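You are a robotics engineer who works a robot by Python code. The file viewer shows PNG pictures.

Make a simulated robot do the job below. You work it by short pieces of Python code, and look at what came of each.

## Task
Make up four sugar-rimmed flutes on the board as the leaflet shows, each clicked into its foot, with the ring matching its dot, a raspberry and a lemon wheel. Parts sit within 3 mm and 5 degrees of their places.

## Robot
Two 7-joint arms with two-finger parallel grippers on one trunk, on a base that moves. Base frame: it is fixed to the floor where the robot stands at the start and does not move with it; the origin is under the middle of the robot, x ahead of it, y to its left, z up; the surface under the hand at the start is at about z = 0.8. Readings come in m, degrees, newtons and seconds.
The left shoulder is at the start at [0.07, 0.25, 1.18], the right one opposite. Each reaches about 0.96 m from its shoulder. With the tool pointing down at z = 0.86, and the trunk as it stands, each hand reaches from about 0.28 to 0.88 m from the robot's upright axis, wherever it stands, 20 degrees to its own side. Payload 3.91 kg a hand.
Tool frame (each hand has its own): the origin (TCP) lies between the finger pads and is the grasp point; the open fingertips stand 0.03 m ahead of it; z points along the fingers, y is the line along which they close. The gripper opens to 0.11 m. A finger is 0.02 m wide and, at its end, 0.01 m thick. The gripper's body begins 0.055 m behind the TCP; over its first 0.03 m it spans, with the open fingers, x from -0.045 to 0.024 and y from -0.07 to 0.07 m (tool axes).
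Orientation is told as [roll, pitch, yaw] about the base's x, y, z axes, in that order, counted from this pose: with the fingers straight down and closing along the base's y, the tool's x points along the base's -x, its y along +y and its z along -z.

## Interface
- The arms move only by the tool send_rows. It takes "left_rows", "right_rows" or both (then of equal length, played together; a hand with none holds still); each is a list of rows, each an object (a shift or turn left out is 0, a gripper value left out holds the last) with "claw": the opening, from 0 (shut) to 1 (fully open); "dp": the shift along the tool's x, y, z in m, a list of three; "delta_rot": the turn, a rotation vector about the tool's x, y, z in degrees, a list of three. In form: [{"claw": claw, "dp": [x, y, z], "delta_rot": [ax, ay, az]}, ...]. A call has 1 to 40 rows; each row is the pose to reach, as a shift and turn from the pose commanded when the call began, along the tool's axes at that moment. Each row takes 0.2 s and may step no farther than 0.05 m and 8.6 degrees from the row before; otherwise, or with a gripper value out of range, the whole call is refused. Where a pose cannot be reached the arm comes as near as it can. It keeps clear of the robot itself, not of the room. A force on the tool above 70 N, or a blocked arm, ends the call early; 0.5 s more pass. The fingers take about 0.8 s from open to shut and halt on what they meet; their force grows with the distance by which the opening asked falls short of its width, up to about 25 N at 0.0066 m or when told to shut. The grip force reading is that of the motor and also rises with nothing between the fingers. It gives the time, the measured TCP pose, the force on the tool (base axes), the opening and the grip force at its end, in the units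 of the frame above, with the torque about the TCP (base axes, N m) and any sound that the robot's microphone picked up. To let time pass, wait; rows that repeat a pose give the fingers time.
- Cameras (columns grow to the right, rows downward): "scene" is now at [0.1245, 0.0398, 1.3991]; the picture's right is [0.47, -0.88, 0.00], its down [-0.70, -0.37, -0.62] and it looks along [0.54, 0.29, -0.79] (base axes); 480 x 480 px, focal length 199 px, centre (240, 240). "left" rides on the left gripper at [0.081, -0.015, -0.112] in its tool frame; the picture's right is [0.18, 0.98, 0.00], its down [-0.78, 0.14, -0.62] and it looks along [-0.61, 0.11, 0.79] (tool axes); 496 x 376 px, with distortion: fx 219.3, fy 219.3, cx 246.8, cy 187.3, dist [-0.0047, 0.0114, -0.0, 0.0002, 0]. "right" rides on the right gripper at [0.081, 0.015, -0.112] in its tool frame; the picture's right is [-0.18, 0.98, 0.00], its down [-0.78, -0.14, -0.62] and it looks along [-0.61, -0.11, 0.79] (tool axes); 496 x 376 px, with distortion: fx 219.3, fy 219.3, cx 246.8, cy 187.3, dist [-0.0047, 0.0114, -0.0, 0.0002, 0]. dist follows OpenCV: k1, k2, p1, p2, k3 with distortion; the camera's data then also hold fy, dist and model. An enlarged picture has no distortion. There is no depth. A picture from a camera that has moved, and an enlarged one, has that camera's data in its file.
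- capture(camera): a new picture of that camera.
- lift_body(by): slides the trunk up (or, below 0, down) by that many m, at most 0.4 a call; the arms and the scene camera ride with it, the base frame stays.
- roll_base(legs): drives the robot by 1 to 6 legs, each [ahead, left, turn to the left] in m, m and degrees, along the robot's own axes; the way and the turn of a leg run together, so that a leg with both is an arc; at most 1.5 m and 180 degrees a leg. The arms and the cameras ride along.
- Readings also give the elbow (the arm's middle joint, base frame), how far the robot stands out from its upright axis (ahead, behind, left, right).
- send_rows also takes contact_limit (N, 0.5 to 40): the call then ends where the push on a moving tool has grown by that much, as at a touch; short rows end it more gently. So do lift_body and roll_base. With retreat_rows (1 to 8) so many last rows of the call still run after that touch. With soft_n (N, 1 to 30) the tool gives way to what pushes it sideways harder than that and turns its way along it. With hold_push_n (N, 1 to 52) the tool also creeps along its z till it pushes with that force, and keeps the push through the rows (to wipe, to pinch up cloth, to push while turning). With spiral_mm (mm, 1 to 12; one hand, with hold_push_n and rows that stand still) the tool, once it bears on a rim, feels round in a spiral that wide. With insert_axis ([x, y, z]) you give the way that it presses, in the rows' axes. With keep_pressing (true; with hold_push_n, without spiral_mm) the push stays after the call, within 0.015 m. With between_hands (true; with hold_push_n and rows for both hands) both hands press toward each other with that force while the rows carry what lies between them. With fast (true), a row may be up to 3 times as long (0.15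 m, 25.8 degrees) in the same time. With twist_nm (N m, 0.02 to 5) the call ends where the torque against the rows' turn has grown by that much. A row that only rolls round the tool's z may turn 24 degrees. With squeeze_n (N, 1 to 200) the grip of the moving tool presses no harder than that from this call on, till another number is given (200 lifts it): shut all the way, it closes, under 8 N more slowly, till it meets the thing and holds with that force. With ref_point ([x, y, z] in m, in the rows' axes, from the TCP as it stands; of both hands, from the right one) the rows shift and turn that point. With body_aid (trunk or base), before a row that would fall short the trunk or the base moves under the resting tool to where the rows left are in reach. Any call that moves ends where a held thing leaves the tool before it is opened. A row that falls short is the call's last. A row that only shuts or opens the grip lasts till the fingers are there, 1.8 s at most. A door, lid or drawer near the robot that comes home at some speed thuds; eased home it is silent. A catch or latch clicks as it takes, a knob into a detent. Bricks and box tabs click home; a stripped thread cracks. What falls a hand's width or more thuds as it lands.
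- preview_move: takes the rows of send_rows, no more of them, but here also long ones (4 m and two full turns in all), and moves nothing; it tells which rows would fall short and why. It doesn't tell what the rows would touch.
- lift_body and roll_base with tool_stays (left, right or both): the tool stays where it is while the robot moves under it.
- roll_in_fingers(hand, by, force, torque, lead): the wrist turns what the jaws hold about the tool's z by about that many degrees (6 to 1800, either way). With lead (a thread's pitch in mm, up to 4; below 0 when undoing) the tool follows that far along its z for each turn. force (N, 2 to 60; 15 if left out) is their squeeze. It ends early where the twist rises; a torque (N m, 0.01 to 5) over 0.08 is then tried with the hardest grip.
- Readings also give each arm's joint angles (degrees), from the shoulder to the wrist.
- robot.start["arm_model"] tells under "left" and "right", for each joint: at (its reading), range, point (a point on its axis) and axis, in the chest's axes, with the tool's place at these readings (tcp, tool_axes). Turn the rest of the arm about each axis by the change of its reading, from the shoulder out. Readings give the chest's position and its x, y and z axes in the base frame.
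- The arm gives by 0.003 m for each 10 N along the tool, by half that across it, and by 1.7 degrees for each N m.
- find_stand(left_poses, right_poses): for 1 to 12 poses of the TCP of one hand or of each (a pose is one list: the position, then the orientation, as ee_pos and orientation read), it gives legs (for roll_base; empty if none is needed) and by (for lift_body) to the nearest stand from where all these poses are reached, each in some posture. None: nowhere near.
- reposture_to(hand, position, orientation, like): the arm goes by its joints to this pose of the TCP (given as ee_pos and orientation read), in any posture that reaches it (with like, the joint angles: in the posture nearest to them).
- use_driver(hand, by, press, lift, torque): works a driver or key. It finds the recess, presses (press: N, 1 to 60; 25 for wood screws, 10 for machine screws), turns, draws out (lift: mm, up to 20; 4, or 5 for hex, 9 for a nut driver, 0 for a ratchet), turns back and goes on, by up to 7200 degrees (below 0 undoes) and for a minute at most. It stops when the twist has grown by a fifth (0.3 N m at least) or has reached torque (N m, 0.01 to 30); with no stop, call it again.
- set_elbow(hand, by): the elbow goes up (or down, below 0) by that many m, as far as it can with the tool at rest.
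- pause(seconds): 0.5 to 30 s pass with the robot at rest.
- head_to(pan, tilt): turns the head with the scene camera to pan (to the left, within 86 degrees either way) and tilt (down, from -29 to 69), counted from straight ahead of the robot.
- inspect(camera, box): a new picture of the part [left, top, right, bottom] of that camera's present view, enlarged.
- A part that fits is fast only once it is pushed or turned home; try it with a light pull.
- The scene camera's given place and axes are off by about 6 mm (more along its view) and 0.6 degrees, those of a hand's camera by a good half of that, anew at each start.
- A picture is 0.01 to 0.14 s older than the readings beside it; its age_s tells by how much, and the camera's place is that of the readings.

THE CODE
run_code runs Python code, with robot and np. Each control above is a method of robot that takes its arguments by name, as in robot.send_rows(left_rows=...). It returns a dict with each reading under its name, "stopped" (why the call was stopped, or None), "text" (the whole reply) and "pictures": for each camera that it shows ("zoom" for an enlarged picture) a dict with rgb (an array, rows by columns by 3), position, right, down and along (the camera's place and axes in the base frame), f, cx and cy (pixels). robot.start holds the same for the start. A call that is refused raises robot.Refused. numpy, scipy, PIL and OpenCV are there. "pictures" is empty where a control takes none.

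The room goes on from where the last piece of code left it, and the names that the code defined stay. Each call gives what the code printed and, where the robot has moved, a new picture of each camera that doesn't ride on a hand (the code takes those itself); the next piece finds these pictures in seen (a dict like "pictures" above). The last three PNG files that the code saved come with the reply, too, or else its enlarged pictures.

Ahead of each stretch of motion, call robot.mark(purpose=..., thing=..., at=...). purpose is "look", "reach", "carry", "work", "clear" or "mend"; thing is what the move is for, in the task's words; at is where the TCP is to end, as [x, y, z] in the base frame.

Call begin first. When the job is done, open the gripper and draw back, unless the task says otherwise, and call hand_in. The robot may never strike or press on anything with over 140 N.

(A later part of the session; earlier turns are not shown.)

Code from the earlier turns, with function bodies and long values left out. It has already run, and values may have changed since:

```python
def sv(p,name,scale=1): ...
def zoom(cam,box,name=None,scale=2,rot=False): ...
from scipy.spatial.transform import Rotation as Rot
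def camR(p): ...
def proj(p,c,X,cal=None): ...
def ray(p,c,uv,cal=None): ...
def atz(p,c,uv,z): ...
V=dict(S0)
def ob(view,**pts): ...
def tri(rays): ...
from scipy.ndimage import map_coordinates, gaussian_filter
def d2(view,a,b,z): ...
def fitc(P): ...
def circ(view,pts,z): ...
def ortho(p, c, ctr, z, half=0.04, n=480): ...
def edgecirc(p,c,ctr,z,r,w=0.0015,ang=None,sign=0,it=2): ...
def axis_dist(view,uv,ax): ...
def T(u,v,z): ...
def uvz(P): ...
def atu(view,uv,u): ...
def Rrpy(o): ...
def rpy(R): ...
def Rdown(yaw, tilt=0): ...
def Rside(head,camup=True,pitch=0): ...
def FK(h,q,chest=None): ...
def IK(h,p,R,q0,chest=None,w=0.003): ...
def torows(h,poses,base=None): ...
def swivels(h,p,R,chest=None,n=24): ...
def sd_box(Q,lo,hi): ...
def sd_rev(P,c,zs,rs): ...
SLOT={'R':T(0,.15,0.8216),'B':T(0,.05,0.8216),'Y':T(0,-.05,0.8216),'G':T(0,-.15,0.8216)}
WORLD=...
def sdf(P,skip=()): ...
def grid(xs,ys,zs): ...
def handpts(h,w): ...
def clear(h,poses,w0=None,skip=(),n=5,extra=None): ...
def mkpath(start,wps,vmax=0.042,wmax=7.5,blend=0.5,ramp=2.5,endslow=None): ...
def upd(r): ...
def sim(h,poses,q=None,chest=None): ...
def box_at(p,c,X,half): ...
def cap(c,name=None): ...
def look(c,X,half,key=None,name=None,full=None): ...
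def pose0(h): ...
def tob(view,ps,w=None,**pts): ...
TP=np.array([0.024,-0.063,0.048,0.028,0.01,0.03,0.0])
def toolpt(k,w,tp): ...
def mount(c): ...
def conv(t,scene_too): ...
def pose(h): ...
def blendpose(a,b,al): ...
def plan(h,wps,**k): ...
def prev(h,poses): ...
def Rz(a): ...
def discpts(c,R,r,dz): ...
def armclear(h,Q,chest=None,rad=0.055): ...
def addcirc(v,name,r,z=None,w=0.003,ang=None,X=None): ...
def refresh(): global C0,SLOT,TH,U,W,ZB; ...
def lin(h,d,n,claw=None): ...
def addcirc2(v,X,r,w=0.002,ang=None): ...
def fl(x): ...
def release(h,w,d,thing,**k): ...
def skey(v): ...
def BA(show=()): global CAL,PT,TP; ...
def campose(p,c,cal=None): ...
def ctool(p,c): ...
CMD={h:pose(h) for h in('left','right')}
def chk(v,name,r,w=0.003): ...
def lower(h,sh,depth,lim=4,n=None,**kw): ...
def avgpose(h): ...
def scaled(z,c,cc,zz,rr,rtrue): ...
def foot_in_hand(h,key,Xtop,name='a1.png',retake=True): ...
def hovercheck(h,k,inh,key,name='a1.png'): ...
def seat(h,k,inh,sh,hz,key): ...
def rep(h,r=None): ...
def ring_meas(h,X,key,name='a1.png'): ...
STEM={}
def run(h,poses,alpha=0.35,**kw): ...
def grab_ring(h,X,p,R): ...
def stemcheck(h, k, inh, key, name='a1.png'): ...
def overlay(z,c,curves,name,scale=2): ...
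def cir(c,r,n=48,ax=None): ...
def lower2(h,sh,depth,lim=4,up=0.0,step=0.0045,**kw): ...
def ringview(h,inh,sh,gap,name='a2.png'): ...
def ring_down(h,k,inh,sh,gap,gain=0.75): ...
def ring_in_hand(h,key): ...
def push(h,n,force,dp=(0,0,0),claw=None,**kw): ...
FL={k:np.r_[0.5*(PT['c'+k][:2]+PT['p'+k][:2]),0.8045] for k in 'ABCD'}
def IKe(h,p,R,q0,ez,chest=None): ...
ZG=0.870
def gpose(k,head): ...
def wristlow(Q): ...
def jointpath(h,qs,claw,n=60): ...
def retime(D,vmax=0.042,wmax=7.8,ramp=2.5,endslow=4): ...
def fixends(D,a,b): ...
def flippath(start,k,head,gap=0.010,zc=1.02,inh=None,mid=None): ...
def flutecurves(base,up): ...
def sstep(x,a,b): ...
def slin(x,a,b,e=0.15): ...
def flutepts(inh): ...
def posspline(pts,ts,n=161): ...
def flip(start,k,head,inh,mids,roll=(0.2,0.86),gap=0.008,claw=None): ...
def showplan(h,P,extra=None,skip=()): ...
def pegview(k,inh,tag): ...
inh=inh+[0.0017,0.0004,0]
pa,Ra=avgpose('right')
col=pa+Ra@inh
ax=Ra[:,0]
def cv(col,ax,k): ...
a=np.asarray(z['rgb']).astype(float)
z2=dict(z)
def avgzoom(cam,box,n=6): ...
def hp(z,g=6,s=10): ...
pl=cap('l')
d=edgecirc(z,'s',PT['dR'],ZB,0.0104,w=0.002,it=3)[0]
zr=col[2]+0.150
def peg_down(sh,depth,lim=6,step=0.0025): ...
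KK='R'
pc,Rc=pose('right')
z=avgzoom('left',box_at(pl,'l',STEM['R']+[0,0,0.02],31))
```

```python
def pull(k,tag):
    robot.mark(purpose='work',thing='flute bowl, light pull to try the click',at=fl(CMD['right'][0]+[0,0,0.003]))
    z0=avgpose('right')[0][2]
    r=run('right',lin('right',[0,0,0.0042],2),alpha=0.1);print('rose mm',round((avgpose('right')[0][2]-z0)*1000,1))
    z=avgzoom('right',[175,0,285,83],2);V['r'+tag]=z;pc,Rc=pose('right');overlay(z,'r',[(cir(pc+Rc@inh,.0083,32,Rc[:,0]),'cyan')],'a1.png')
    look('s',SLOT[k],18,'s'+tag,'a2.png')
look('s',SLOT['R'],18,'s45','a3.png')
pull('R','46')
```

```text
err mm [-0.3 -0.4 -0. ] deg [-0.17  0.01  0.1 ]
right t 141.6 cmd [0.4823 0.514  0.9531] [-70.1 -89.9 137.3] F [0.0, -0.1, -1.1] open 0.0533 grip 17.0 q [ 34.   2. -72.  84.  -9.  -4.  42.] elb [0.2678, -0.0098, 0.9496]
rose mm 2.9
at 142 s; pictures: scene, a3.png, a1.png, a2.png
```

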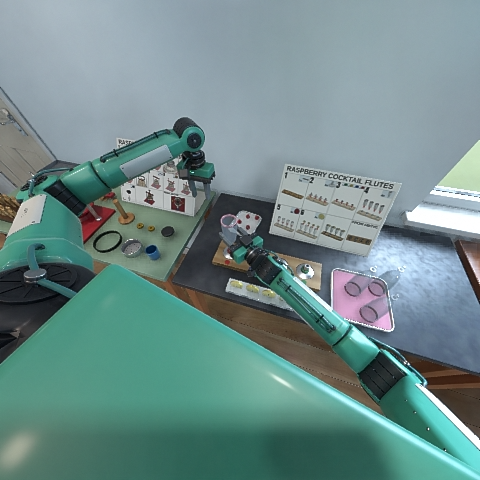

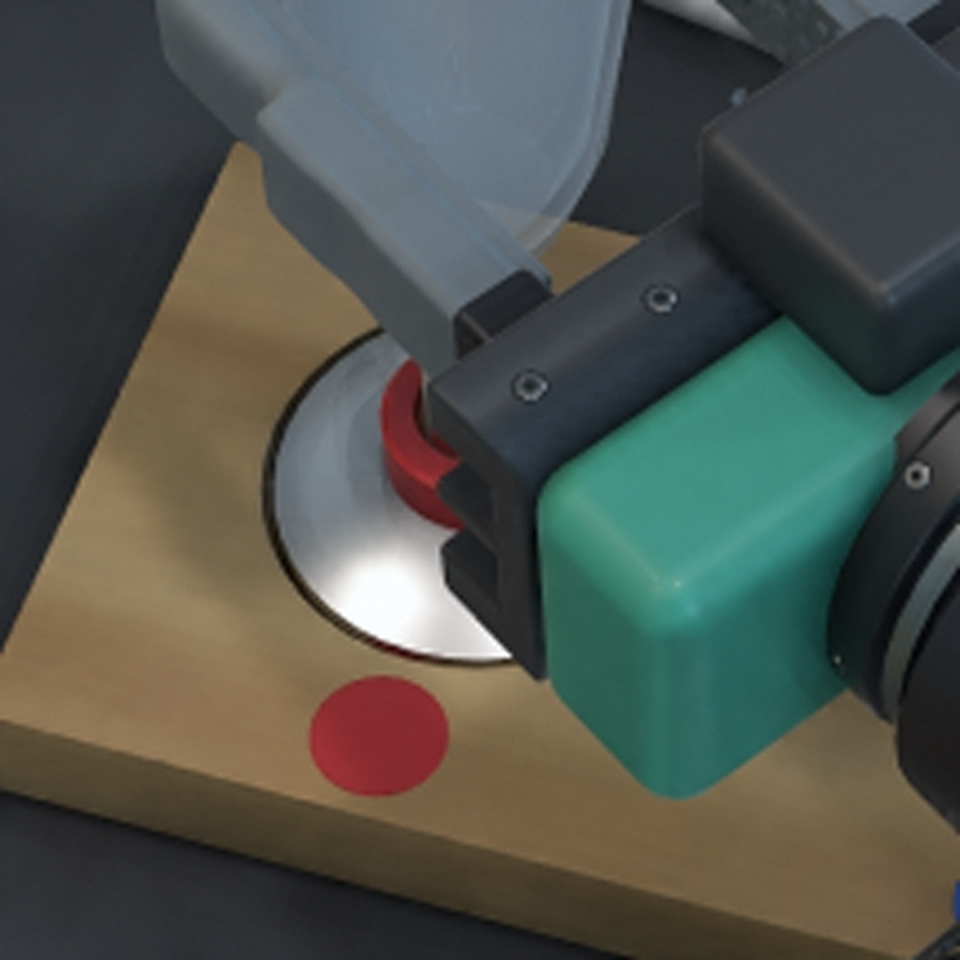

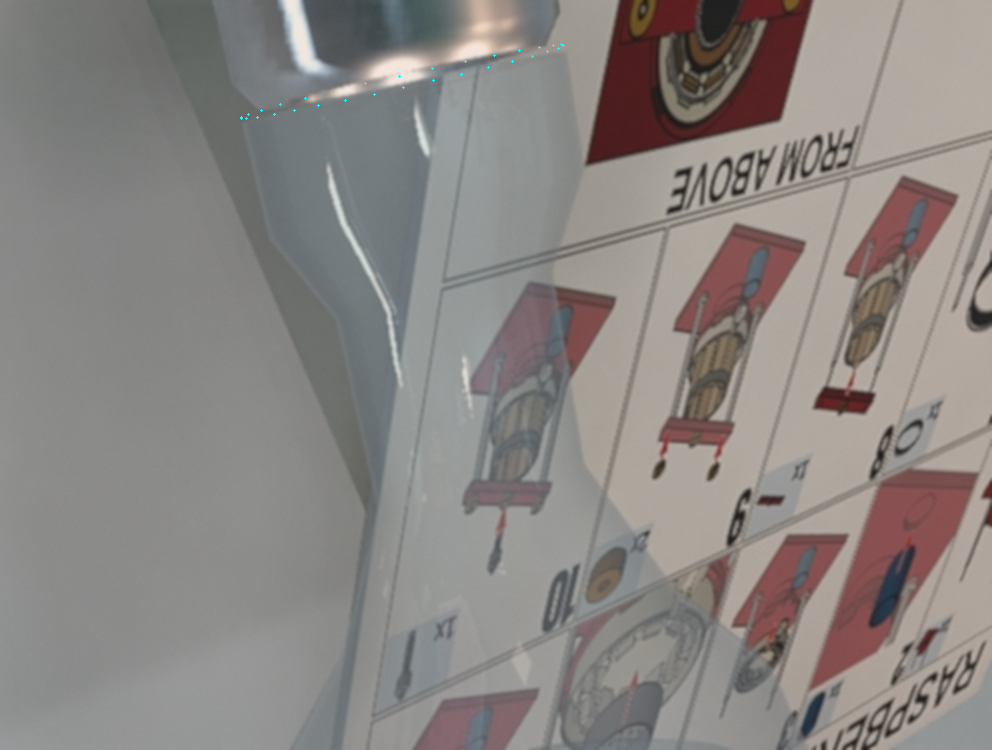

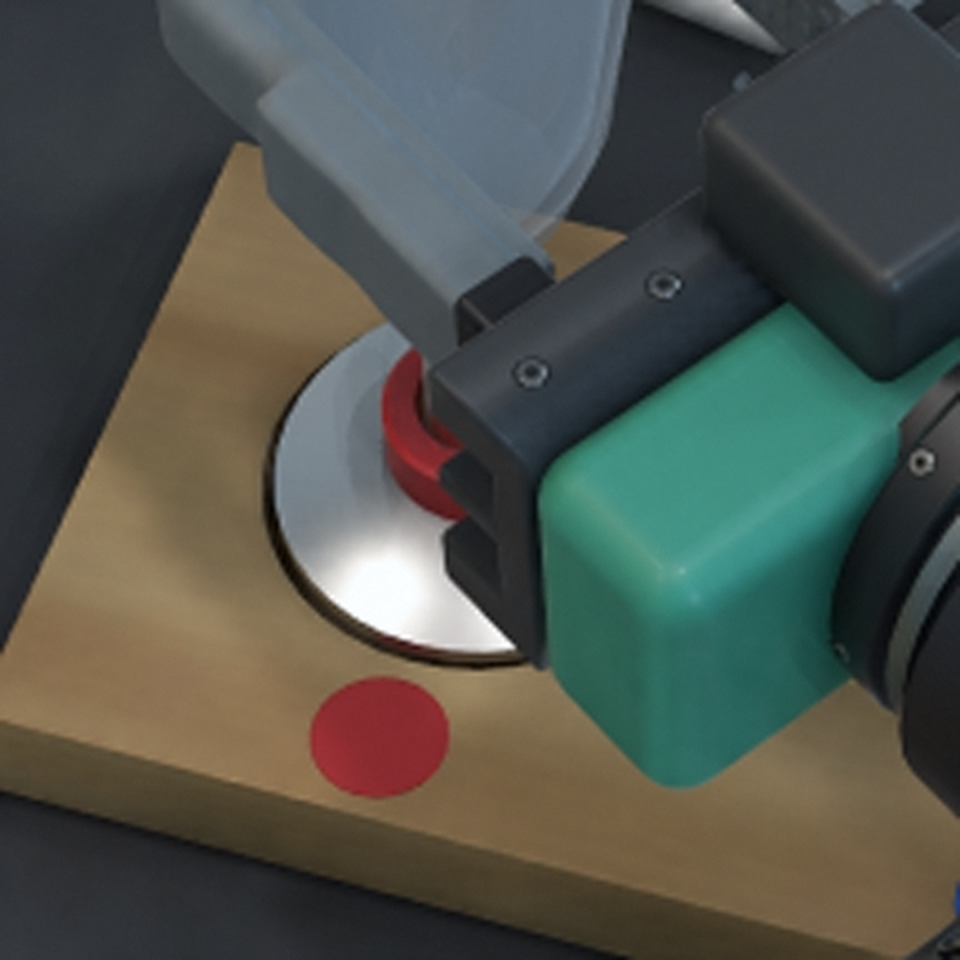

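```python
def setdown_release(k):
    robot.mark(purpose='carry',thing='flute back into its recess',at=fl(CMD['right'][0]-[0,0,0.003]))
    r=run('right',lin('right',[0,0,-0.006],4),contact_limit=3)
    p,R=CMD['right'];d=np.array([0,0,0.06])-0.055*R[:,2]
    WORLD['F'+k]=('up',(p+R@inh)[:2])
    P=[(p,R,0.074)]+mkpath((p,R,0.074),[(p+[0,0,0.02]-0.008*R[:,2],R,None),(p+d,R,None)],vmax=0.03,endslow=0.5);print(clear('right',P,n=4))
    robot.mark(purpose='clear',thing='flute',at=fl(p+d))
    return run('right',P)
r=setdown_release('R')
def unflip(start,k,head,mids,roll=(0.05,0.78),back=0.066):
    p,R=start;h0=np.degrees(np.arctan2(R[1,2],R[0,2]));dR=Rside(h0,False).T@R;g,Rg=gpose(k,head);pre=g-back*Rg[:,2]
    def ori(s,t): return Rside(h0+(head-h0)*t)@Rot.from_euler('z',180*(1-s),degrees=True).as_matrix()@Rot.from_rotvec(Rot.from_matrix(dR).as_rotvec()*(1-s)).as_matrix()
    X=posspline([p]+[m for _,m in mids]+[pre+[0,0,0.035],pre],[0]+[t for t,_ in mids]+[0.9,1]);S=np.linspace(0,1,len(X))
    D=[(x,ori(float(slin(s,*roll)),float(sstep(s,0.1,0.9))),0.074-0.004*s) for x,s in zip(X,S)]
    return retime(D,wmax=8.2,ramp=1.5,endslow=3),g,Rg
P,g,Rg=unflip(CMD['right'],'B',24,[(0.3,(0.42,0.32,1.03)),(0.6,(0.405,0.12,0.995))])
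Q=showplan('right',P)
z=look('s',STEM['R']+[0,0,0.06],40,'s47','a1.png')
```

```text
err mm [-0.9 -1.1 -0. ] deg [0.04 0.07 0.15]
right t 143.1 cmd [0.482  0.5136 0.9495] [-65.6 -89.9 132.8] F [-1.2, -0.7, 0.4] open 0.0533 grip 16.8 q [ 34.   2. -72.  83.  -9.  -4.  41.] elb [0.2665, -0.0078, 0.9491]
STOPPED stopped in row 4 (right hand): the force on the tool changed by as much as was asked; the commanded pose now lies on the row's line, as far along as the tool got
[(('tip', 'FR'), 10, 2), (('fing', 'FR'), 12, 0), (('cam', 'w1'), 19, 0), (('cam', 'board'), 22, 0)]
err mm [-1.6 -1.6 -0.1] deg [-0.16  0.13  0.05]
right t 144.8 cmd [0.4602 0.4623 1.0095] [-30.5 -89.9  97.8] F [-0.3, 0.2, -0.7] open 0.0741 grip 0.0 q [ 37.  11. -73. 100.  -5. -13.  43.] elb [0.2815, -0.0684, 0.9666]
28 rows [(('tip', 'fB'), 21, 23), (('tip', 'FR'), 40, 0), (('fing', 'fB'), 42, 23), (('body', 'table'), 44, 27), (('tip', 'tray'), 47, 27), (('cam', 'w2'), 49, 0)]
[[ 37.  13. -73. 103.  -4. -14.  43.]
 [ 38.  27. -77. 117. -22. -19.  26.]
 [ 39.  38. -81. 125. -41. -27.   7.]
 [ 38.  51. -87. 131. -58. -37. -16.]
 [ 37.  61. -91. 131. -70. -46. -42.]
 [ 33.  69. -95. 117. -85. -55. -43.]] [ 31.  65. -96. 111. -88. -57. -40.] elbow [ 0.13 -0.37  1.12] 0.0 (np.float64(0.118), 'w3', 0) every row is in reach
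at 145 s; pictures: scene, a1.png
```

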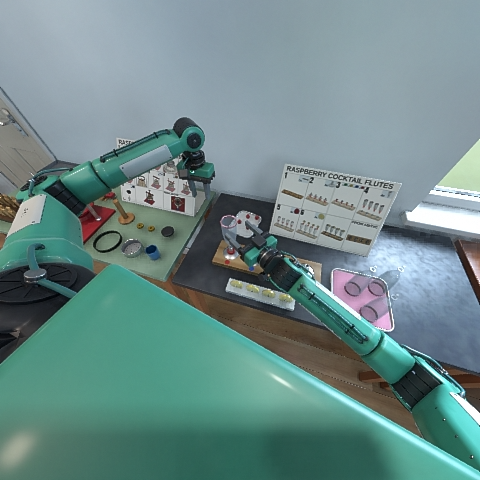

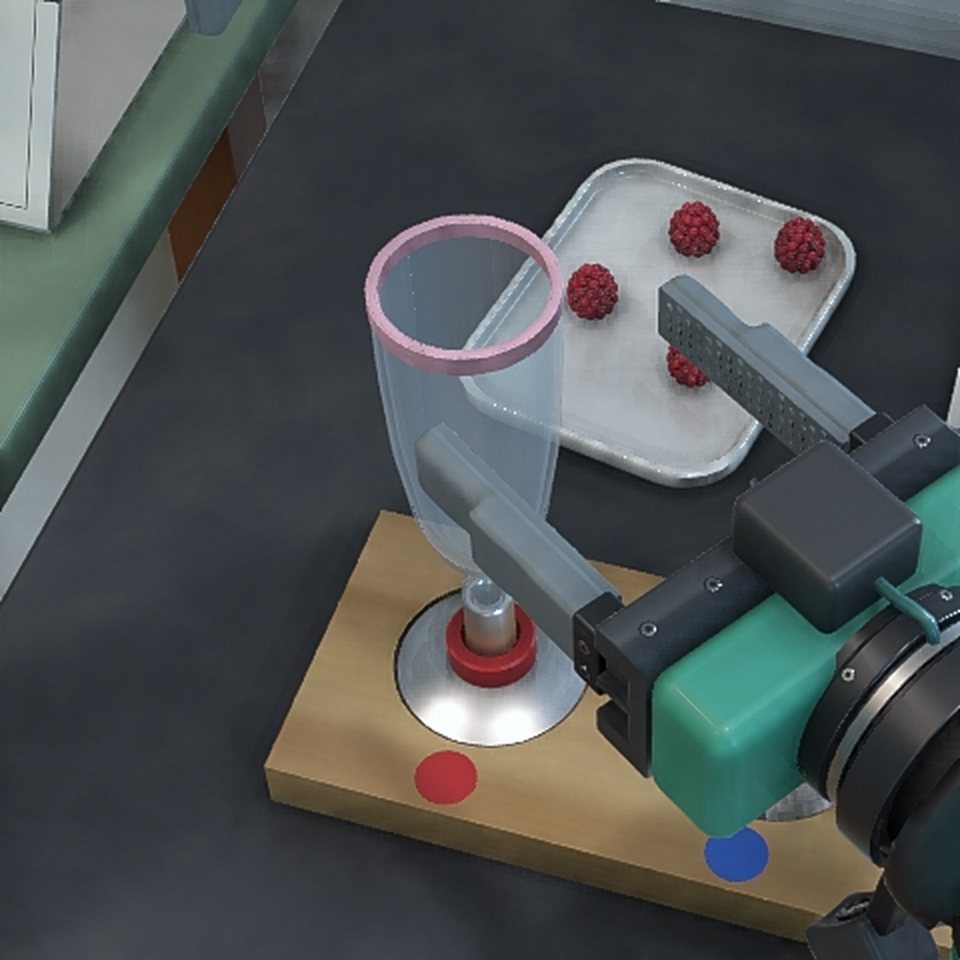

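```python
def preview_flute(k,tag):
    z=zoom('right',[130,0,380,230]);V['r'+tag]=z;overlay(z,'r',flutecurves(FL[k],[0,0,1]),'a1.png')
    p,R=pose('right');pa,Ra=avgpose('right')
    c=edgecirc(z,'r',FL[k],0.8105,0.0275,w=0.0025,it=2)
    print('rim fit',c,'FL',FL[k],'in tool by camera',R.T@(np.r_[c[0],ZG]-p),'by map',Ra.T@(np.r_[FL[k][:2],ZG]-pa))
robot.mark(purpose='reach',thing='flute bowl in the sugar tray',at=fl(g))
r=run('right',P)
preview_flute('B','48')
```

```text
err mm [-1.4 -0.  -4.2] deg [ 0.23 -0.2  -0.26]
right t 150.9 cmd [ 0.4173 -0.0405  0.8685] [-154.9   89.9   49. ] F [0.4, 0.4, -0.3] open 0.0702 grip 0.1 q [ 31.  65. -96. 111. -89. -57. -40.] elb [0.1267, -0.3659, 1.118]
rim fit (array([ 0.4893, -0.0082]), np.float64(0.028701048862035804), np.float64(0.0011823930100483564), 58) FL [ 0.489  -0.0088  0.8045] in tool by camera [ 0.0032 -0.      0.0798] by map [0.0038 0.0001 0.0793]
at 151 s; pictures: scene, a1.png
```

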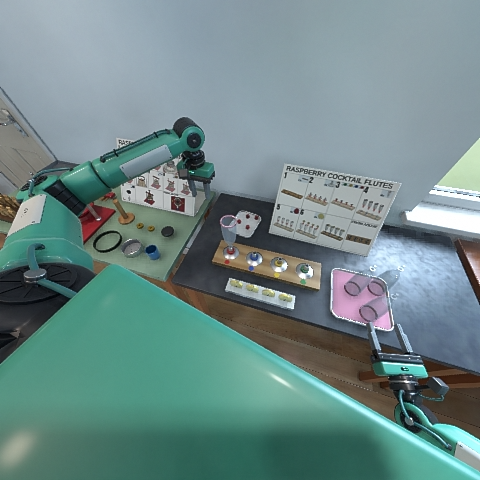

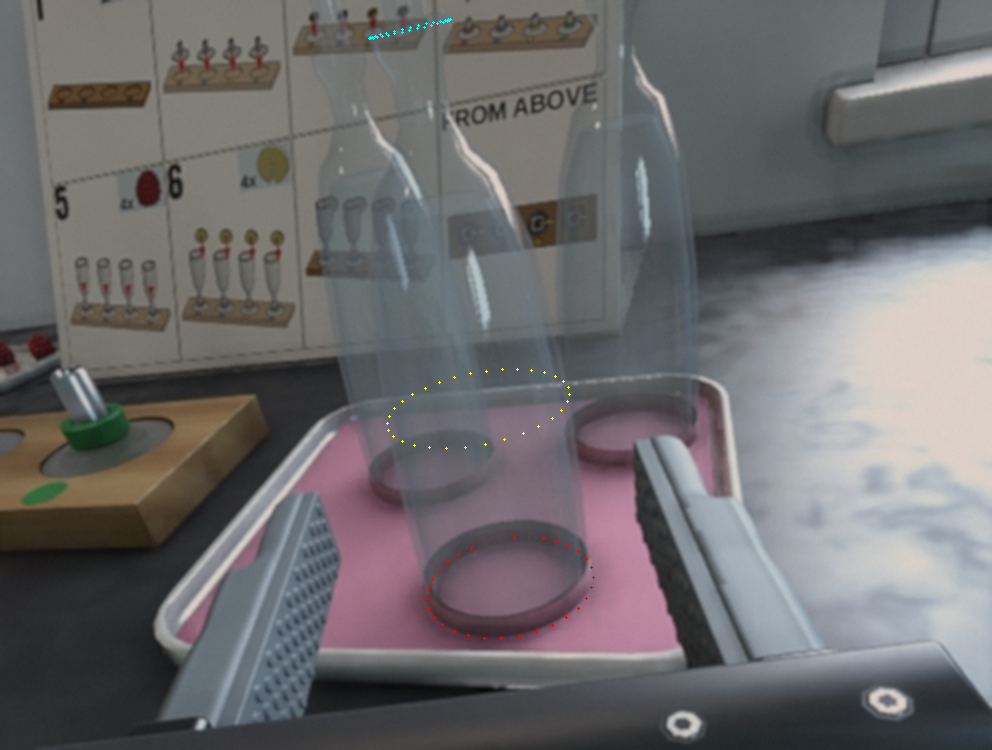

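```python
def grab_flute(k,g,Rg,tag,w=0.068):
    CMD['right']=blendpose(CMD['right'],avgpose('right'),0.6)
    P=plan('right',[(g,Rg,w)],vmax=0.022,endslow=4);print(len(P),clear('right',P,n=4,skip=('f'+k,)))
    r=run('right',P+[(g,Rg,0.0)],squeeze_n=18)
    pa,Ra=avgpose('right');d=Ra.T@(np.r_[FL[k][:2],0.9555]-pa);inh=np.array([d[0],0.0,d[2]]);print('map in hand',d)
    z=avgzoom('right',[175,0,285,83],3);V['r'+tag]=z;pc,Rc=pose('right');overlay(z,'r',[(cir(pc+Rc@inh,.0083,32,Rc[:,0]),'cyan')],'a1.png')
    print('predicted collar centre',2*proj(z,'r',pc+Rc@inh))
    z=look('s',FL[k]+[0,0,0.08],40,'s'+tag);overlay(z,'s',flutecurves(FL[k],[0,0,1]),'a2.png')
    return inh
inh=grab_flute('B',g,Rg,'49')
```

```text
6 [(('body', 'tray'), 14, 5), (('body', 'table'), 24, 2), (('tip', 'fC'), 44, 5), (('tip', 'tray'), 44, 0)]
err mm [-1.6 -0.6  1.5] deg [0.28 0.   0.16]
right t 154.1 cmd [ 0.4775 -0.0138  0.8705] [-113.8   89.9   90.3] F [0.1, 1.4, 5.2] open 0.0518 grip 15.2 q [ 35.  60. -93. 107. -83. -52. -42.] elb [0.1632, -0.3506, 1.0989]
map in hand [ 0.0839 -0.0002  0.0138]
predicted collar centre [[410.288  156.5303]]
at 154 s; pictures: scene, a1.png, a2.png
```

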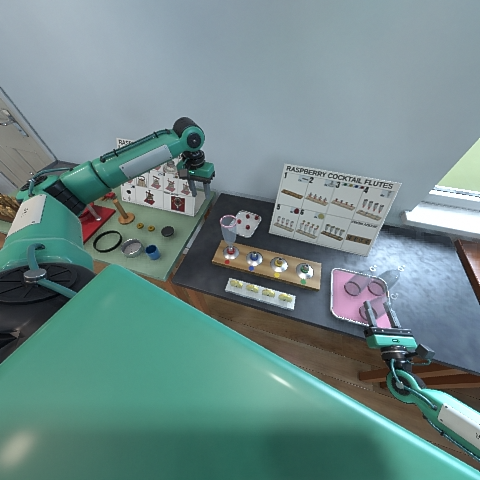

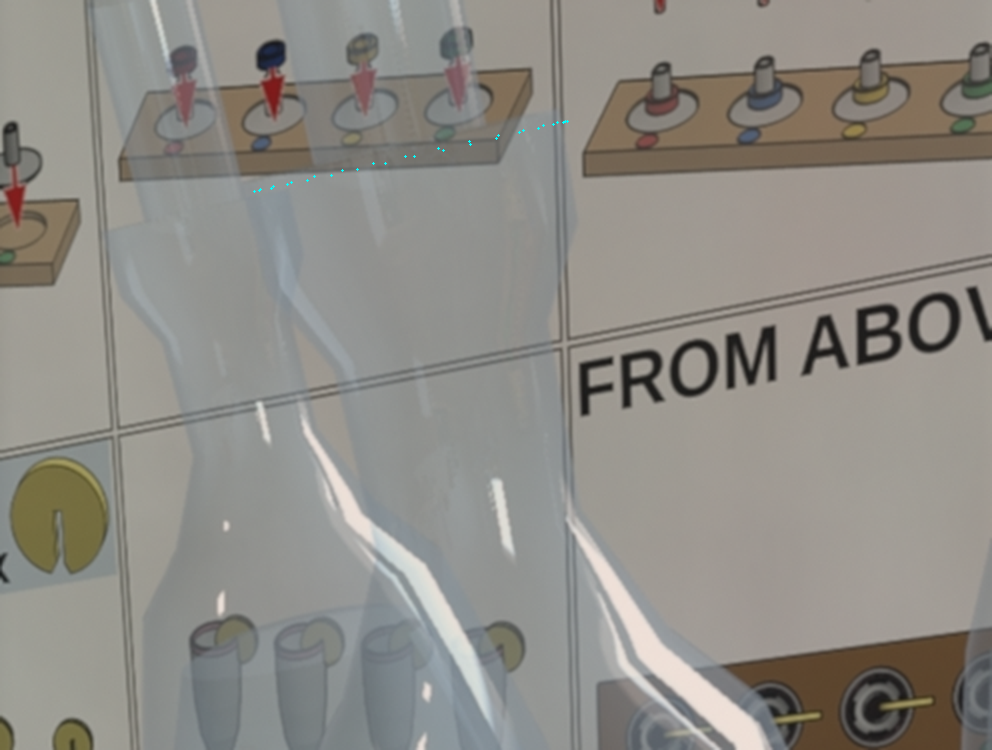

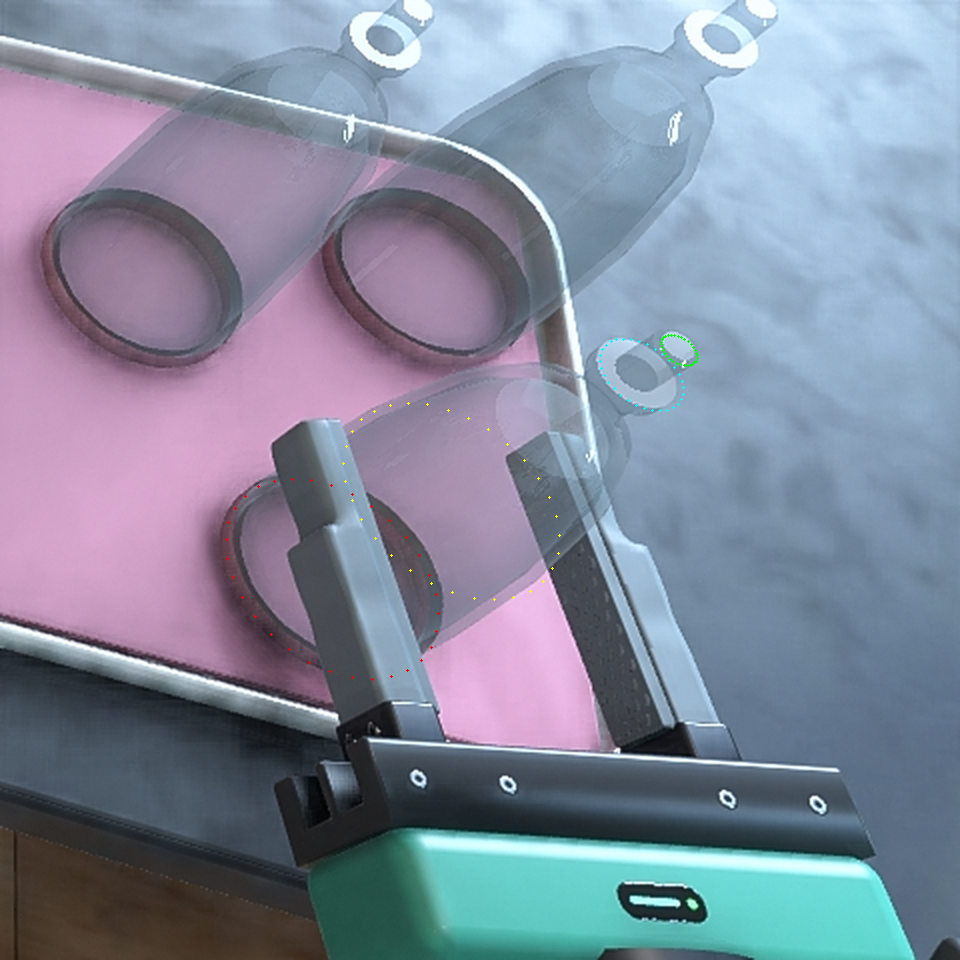

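```python
inh=inh+[0.0006,-0.0002,0];del WORLD['fB']
P,end,Rp=flip(CMD['right'],'B',67,inh,[(0.25,(0.445,0.10,0.99)),(0.55,(0.455,0.27,1.03)),(0.78,(0.49,0.395,1.03))])
Q=showplan('right',P,flutepts(inh),skip=('tray','table'))
```

```text
31 rows [(('held', 'sB'), 8, 30), (('cam', 'w2'), 21, 30), (('cam', 'w3'), 31, 30), (('held', 'fC'), 32, 2), (('held', 'ringB'), 33, 30), (('cam', 'board'), 38, 30)]
[[ 36.  60. -93. 109. -81. -51. -43.]
 [ 42.  56. -91. 128. -61. -47. -63.]
 [ 41.  49. -84. 127. -53. -35. -34.]
 [ 39.  41. -77. 122. -40. -21.  -9.]
 [ 41.  30. -74. 114. -20. -13.  10.]
 [ 42.  20. -73. 104.   1. -10.  28.]
 [ 37.  15. -72.  93.   6.  -3.  33.]] [ 37.  15. -72.  93.   6.  -3.  33.] elbow [ 0.28 -0.1   0.97] 0.0 (np.float64(0.073), 'w3', 30) every row is in reach
at 154 s; pictures: scene
```

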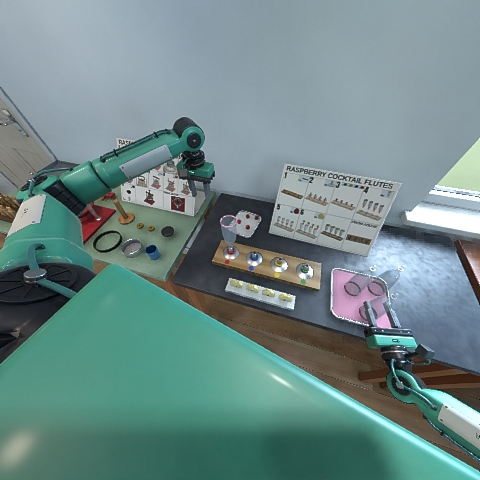

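```python
def pegcheck(k,inh,tag):
    pa,Ra=avgpose('right');col=pa+Ra@inh;ax=Ra[:,0];off=col+0.0144*ax-STEM[k];print('tip-stem mm',(off*1000).round(1),'axis',ax,'camera',((pose('right')[0]-pa)*1000).round(1))
    z=avgzoom('right',[175,0,285,83],3);V['r'+tag]=z;pc,Rc=pose('right');overlay(z,'r',[(cir(pc+Rc@inh,.0083,32,Rc[:,0]),'cyan')],'a1.png')
    z=look('s',col+[0,0,0.07],40,'s'+tag);overlay(z,'s',cv(col,ax,k)+[(np.array([pa+Ra@(toolpt(q,0,TP)*[-1,1,1]) for q in('s1','s2','s3','s4')]),'yellow')],'a2.png')
    rim=edgecirc(z,'s',col,col[2]+0.150,0.0282,w=0.0025,ang=np.arange(-70,110,3),it=3);print('rim fit - collar mm',((rim[0]-col[:2])*1000).round(1),rim[1:])
    pl=cap('l');uv=proj(pl,'l',STEM[k])[0]
    if 0<uv[0]<496 and 0<uv[1]<376:
        z=avgzoom('left',box_at(pl,'l',STEM[k]+[0,0,0.01],31));V['l'+tag]=z;overlay(hp(z,8,5),'l',cv(col,ax,k),'a3.png')
    return off
robot.mark(purpose='carry',thing='flute bowl to the foot at the blue dot',at=fl(end-[0,0,0.0224]))
r=run('right',P);KK='B'
off=pegcheck('B',inh,'50')
```

```text
err mm [-0.7  0.8  1.2] deg [-0.12  0.35  0.11]
right t 161.1 cmd [0.4983 0.4169 0.9689] [ 56.1 -89.8  10.9] F [-0.9, 0.5, -1.2] open 0.0518 grip 14.6 q [ 37.  15. -72.  95.   7.  -4.  32.] elb [0.2761, -0.1021, 0.9684]
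tip-stem mm [-1.3  0.6  9.1] axis [-0.0078 -0.0021 -1.    ] camera [ 1.6 -0.1 -0.6]
rim fit - collar mm [-1.4 -1.2] (np.float64(0.027492401065973504), np.float64(0.0003331393084630643), 51)
at 161 s; pictures: scene, a1.png, a2.png
```

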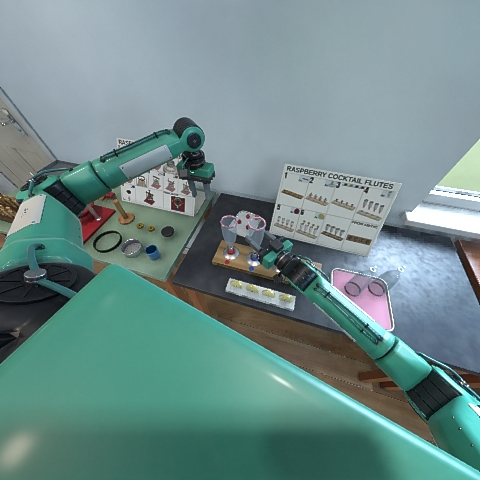

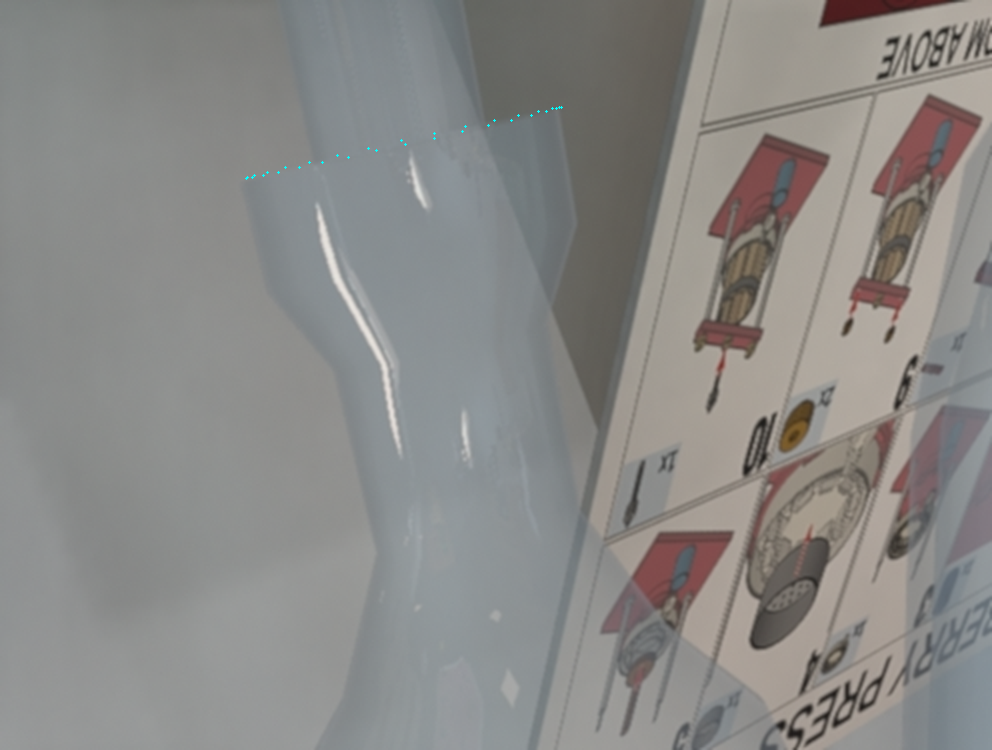

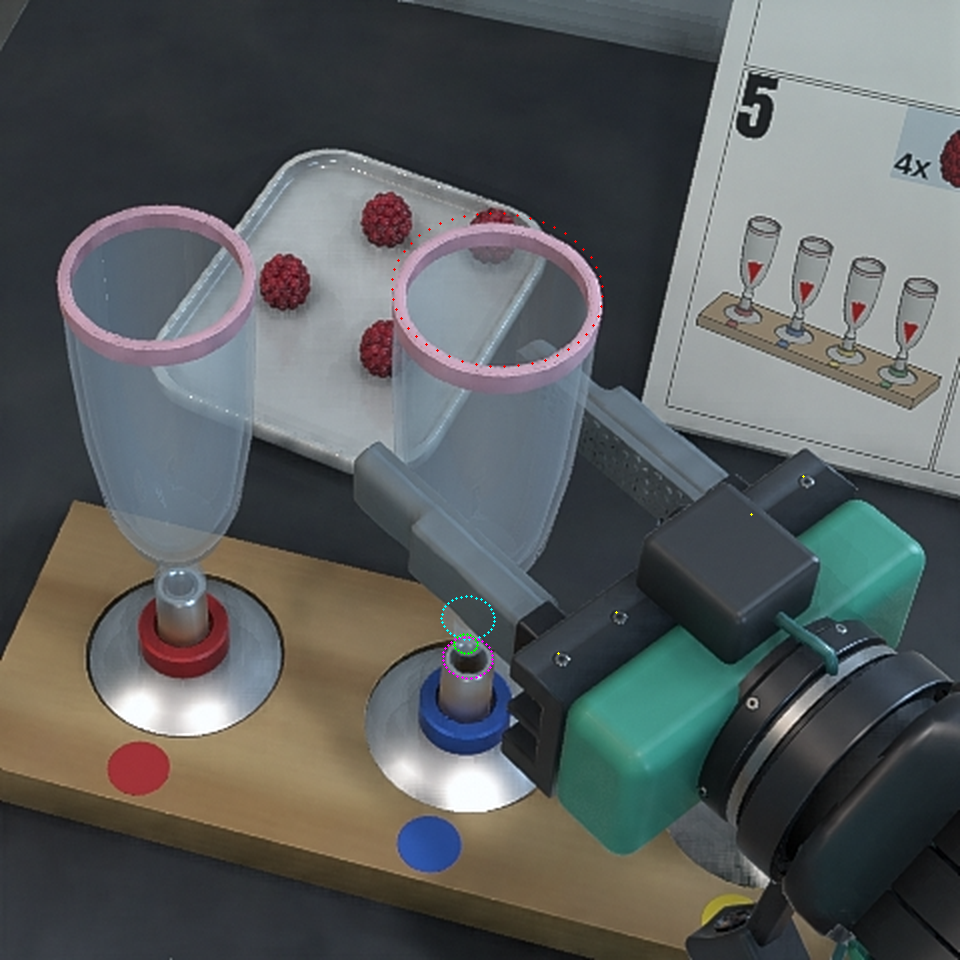

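```python
robot.mark(purpose='work',thing='flute bowl into its foot',at=fl(CMD['right'][0]-[0,0,0.022]))
r=peg_down([0.001,-0.0006],0.024)
def collarview(tag,name='a1.png'):
    z=avgzoom('right',[175,0,285,83],3);V['r'+tag]=z;pc,Rc=pose('right');overlay(z,'r',[(cir(pc+Rc@inh,.0083,32,Rc[:,0]),'cyan')],name)
collarview('51');look('s',SLOT['B']+[0,0,0.02],18,'s51','a2.png');
```

```text
err mm [ 0.7 -0.5  3. ] deg [0.17 0.16 0.24]
right t 163.4 cmd [0.4996 0.4161 0.946 ] [ 70.6 -89.7  -3.5] F [-0.5, -0.4, 5.7] open 0.0518 grip 14.8 q [ 35.  15. -72.  92.   7.  -0.  31.] elb [0.2686, -0.0981, 0.9646]
   heard : snap
collar over stem mm [ 0.9 -0.6  1.9]
at 163 s; pictures: scene, a1.png, a2.png
```

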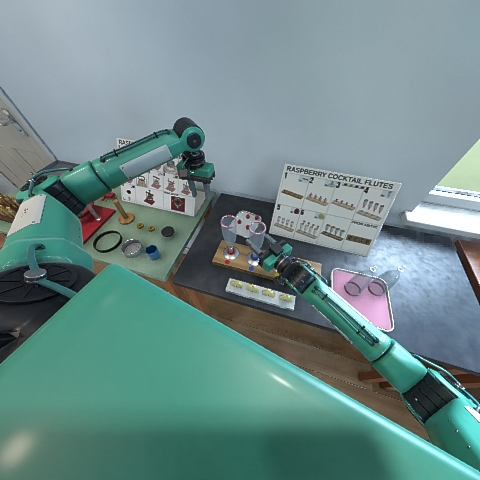

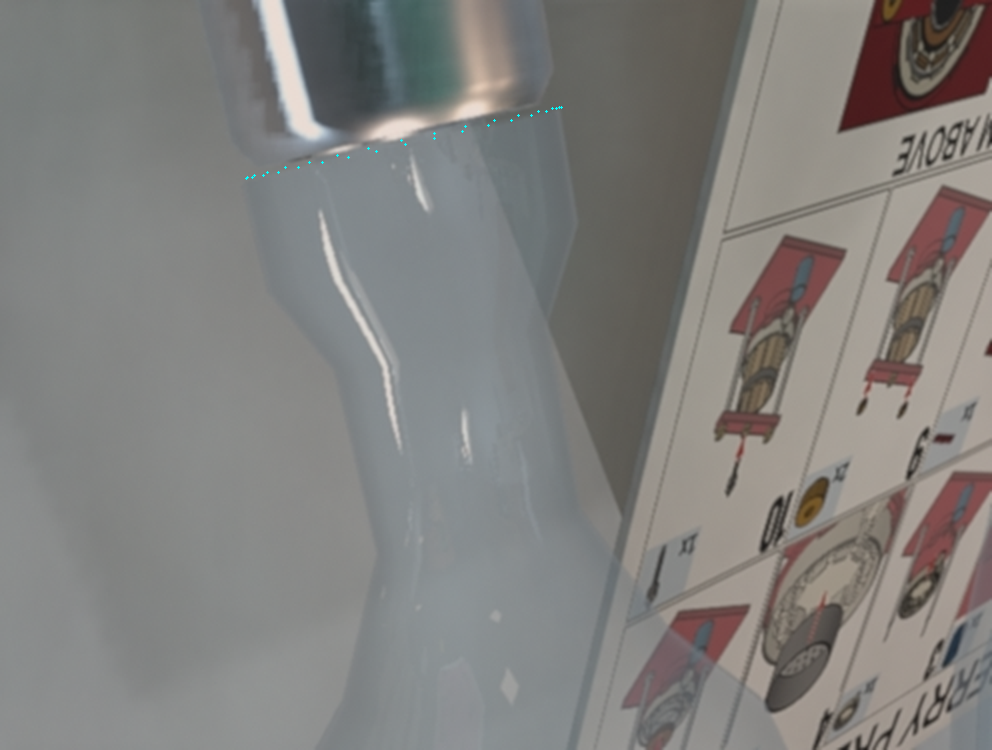

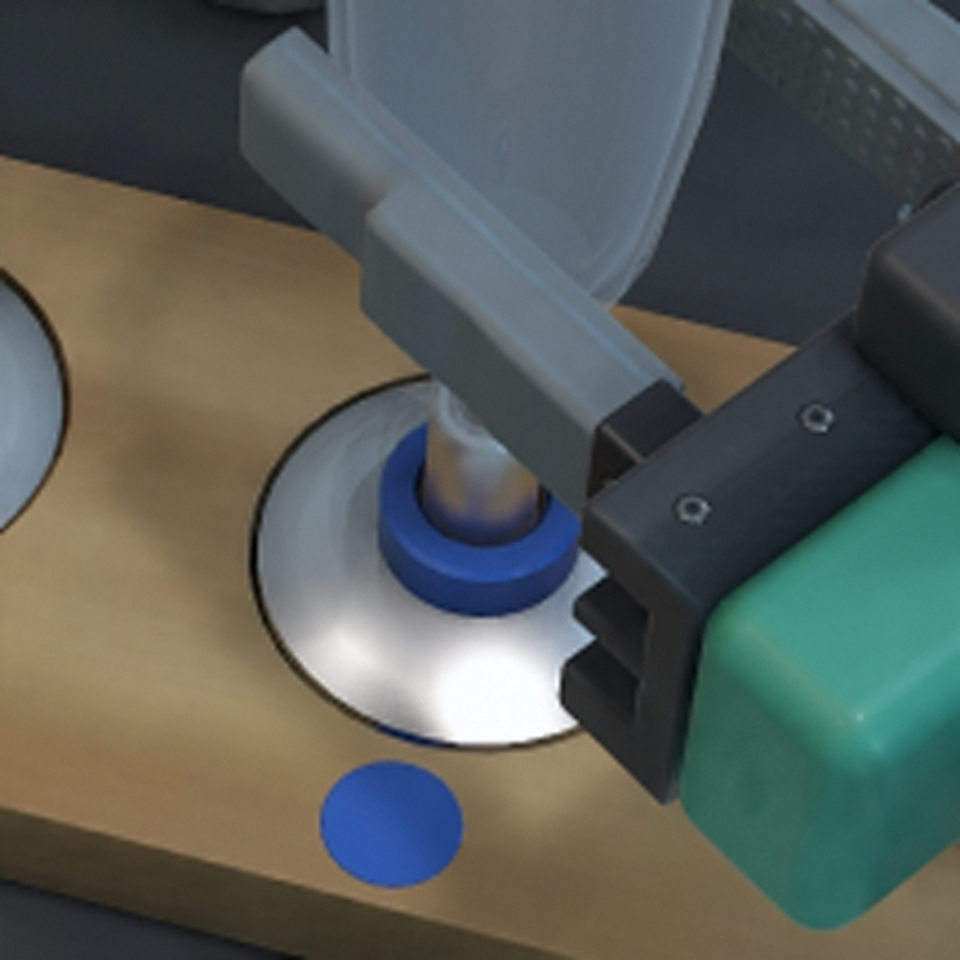

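```python
pull('B','52')
```

```text
err mm [ 1.1 -0.5 -1.5] deg [-0.02  0.24  0.05]
right t 164.0 cmd [0.4997 0.4161 0.95  ] [ 69.9 -89.7  -2.7] F [-0.1, -0.7, -0.5] open 0.0518 grip 14.8 q [ 36.  15. -72.  92.   7.  -1.  32.] elb [0.2729, -0.0975, 0.964]
rose mm 0.8
at 164 s; pictures: scene, a1.png, a2.png
```

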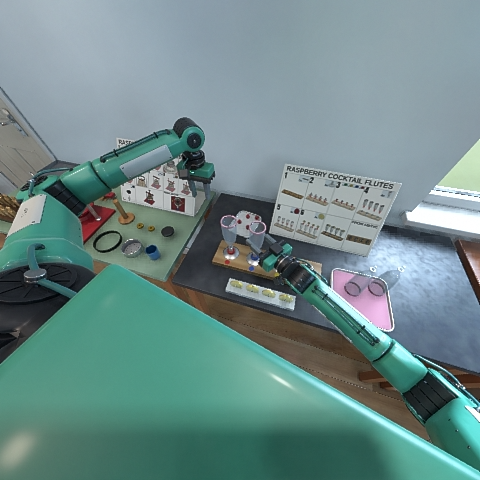

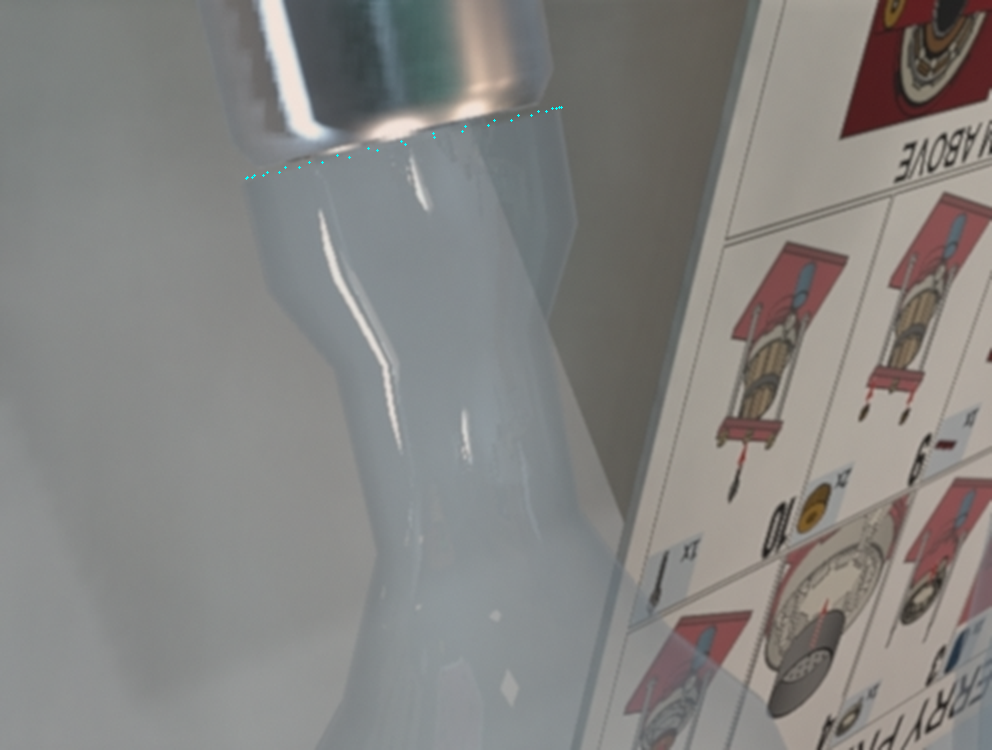

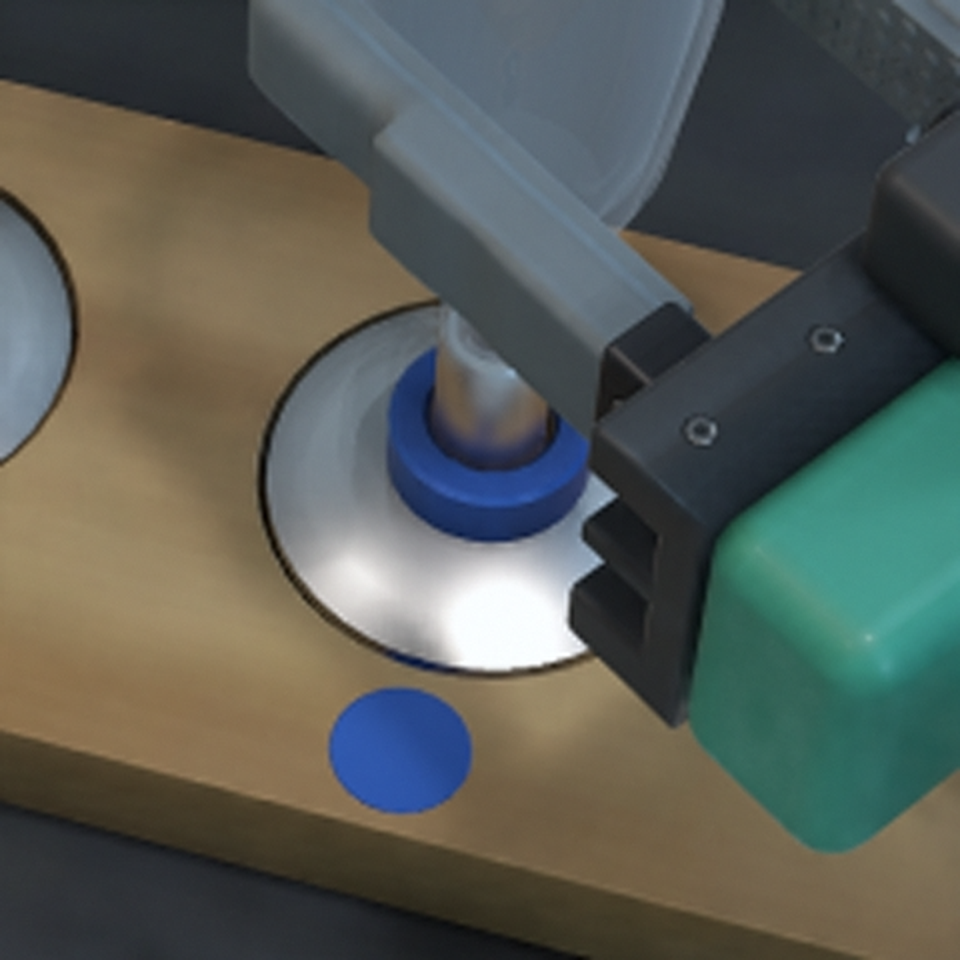

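```python
z0=avgpose('right')[0][2];r=run('right',lin('right',[0,0,0.0025],2),alpha=0.1);print('rose',avgpose('right')[0][2]-z0)
collarview('53');look('s',SLOT['B'],18,'s53','a2.png');
```

```text
err mm [ 0.5 -1.2 -0.5] deg [-0.12  0.11  0.02]
right t 164.9 cmd [0.4997 0.4159 0.9525] [ 67.5 -89.7  -0.4] F [-0.4, -0.8, -1.8] open 0.0518 grip 15.1 q [ 36.  15. -72.  92.   7.  -1.  32.] elb [0.268, -0.1, 0.9659]
rose 0.00327393792613373
at 165 s; pictures: scene, a1.png, a2.png
```

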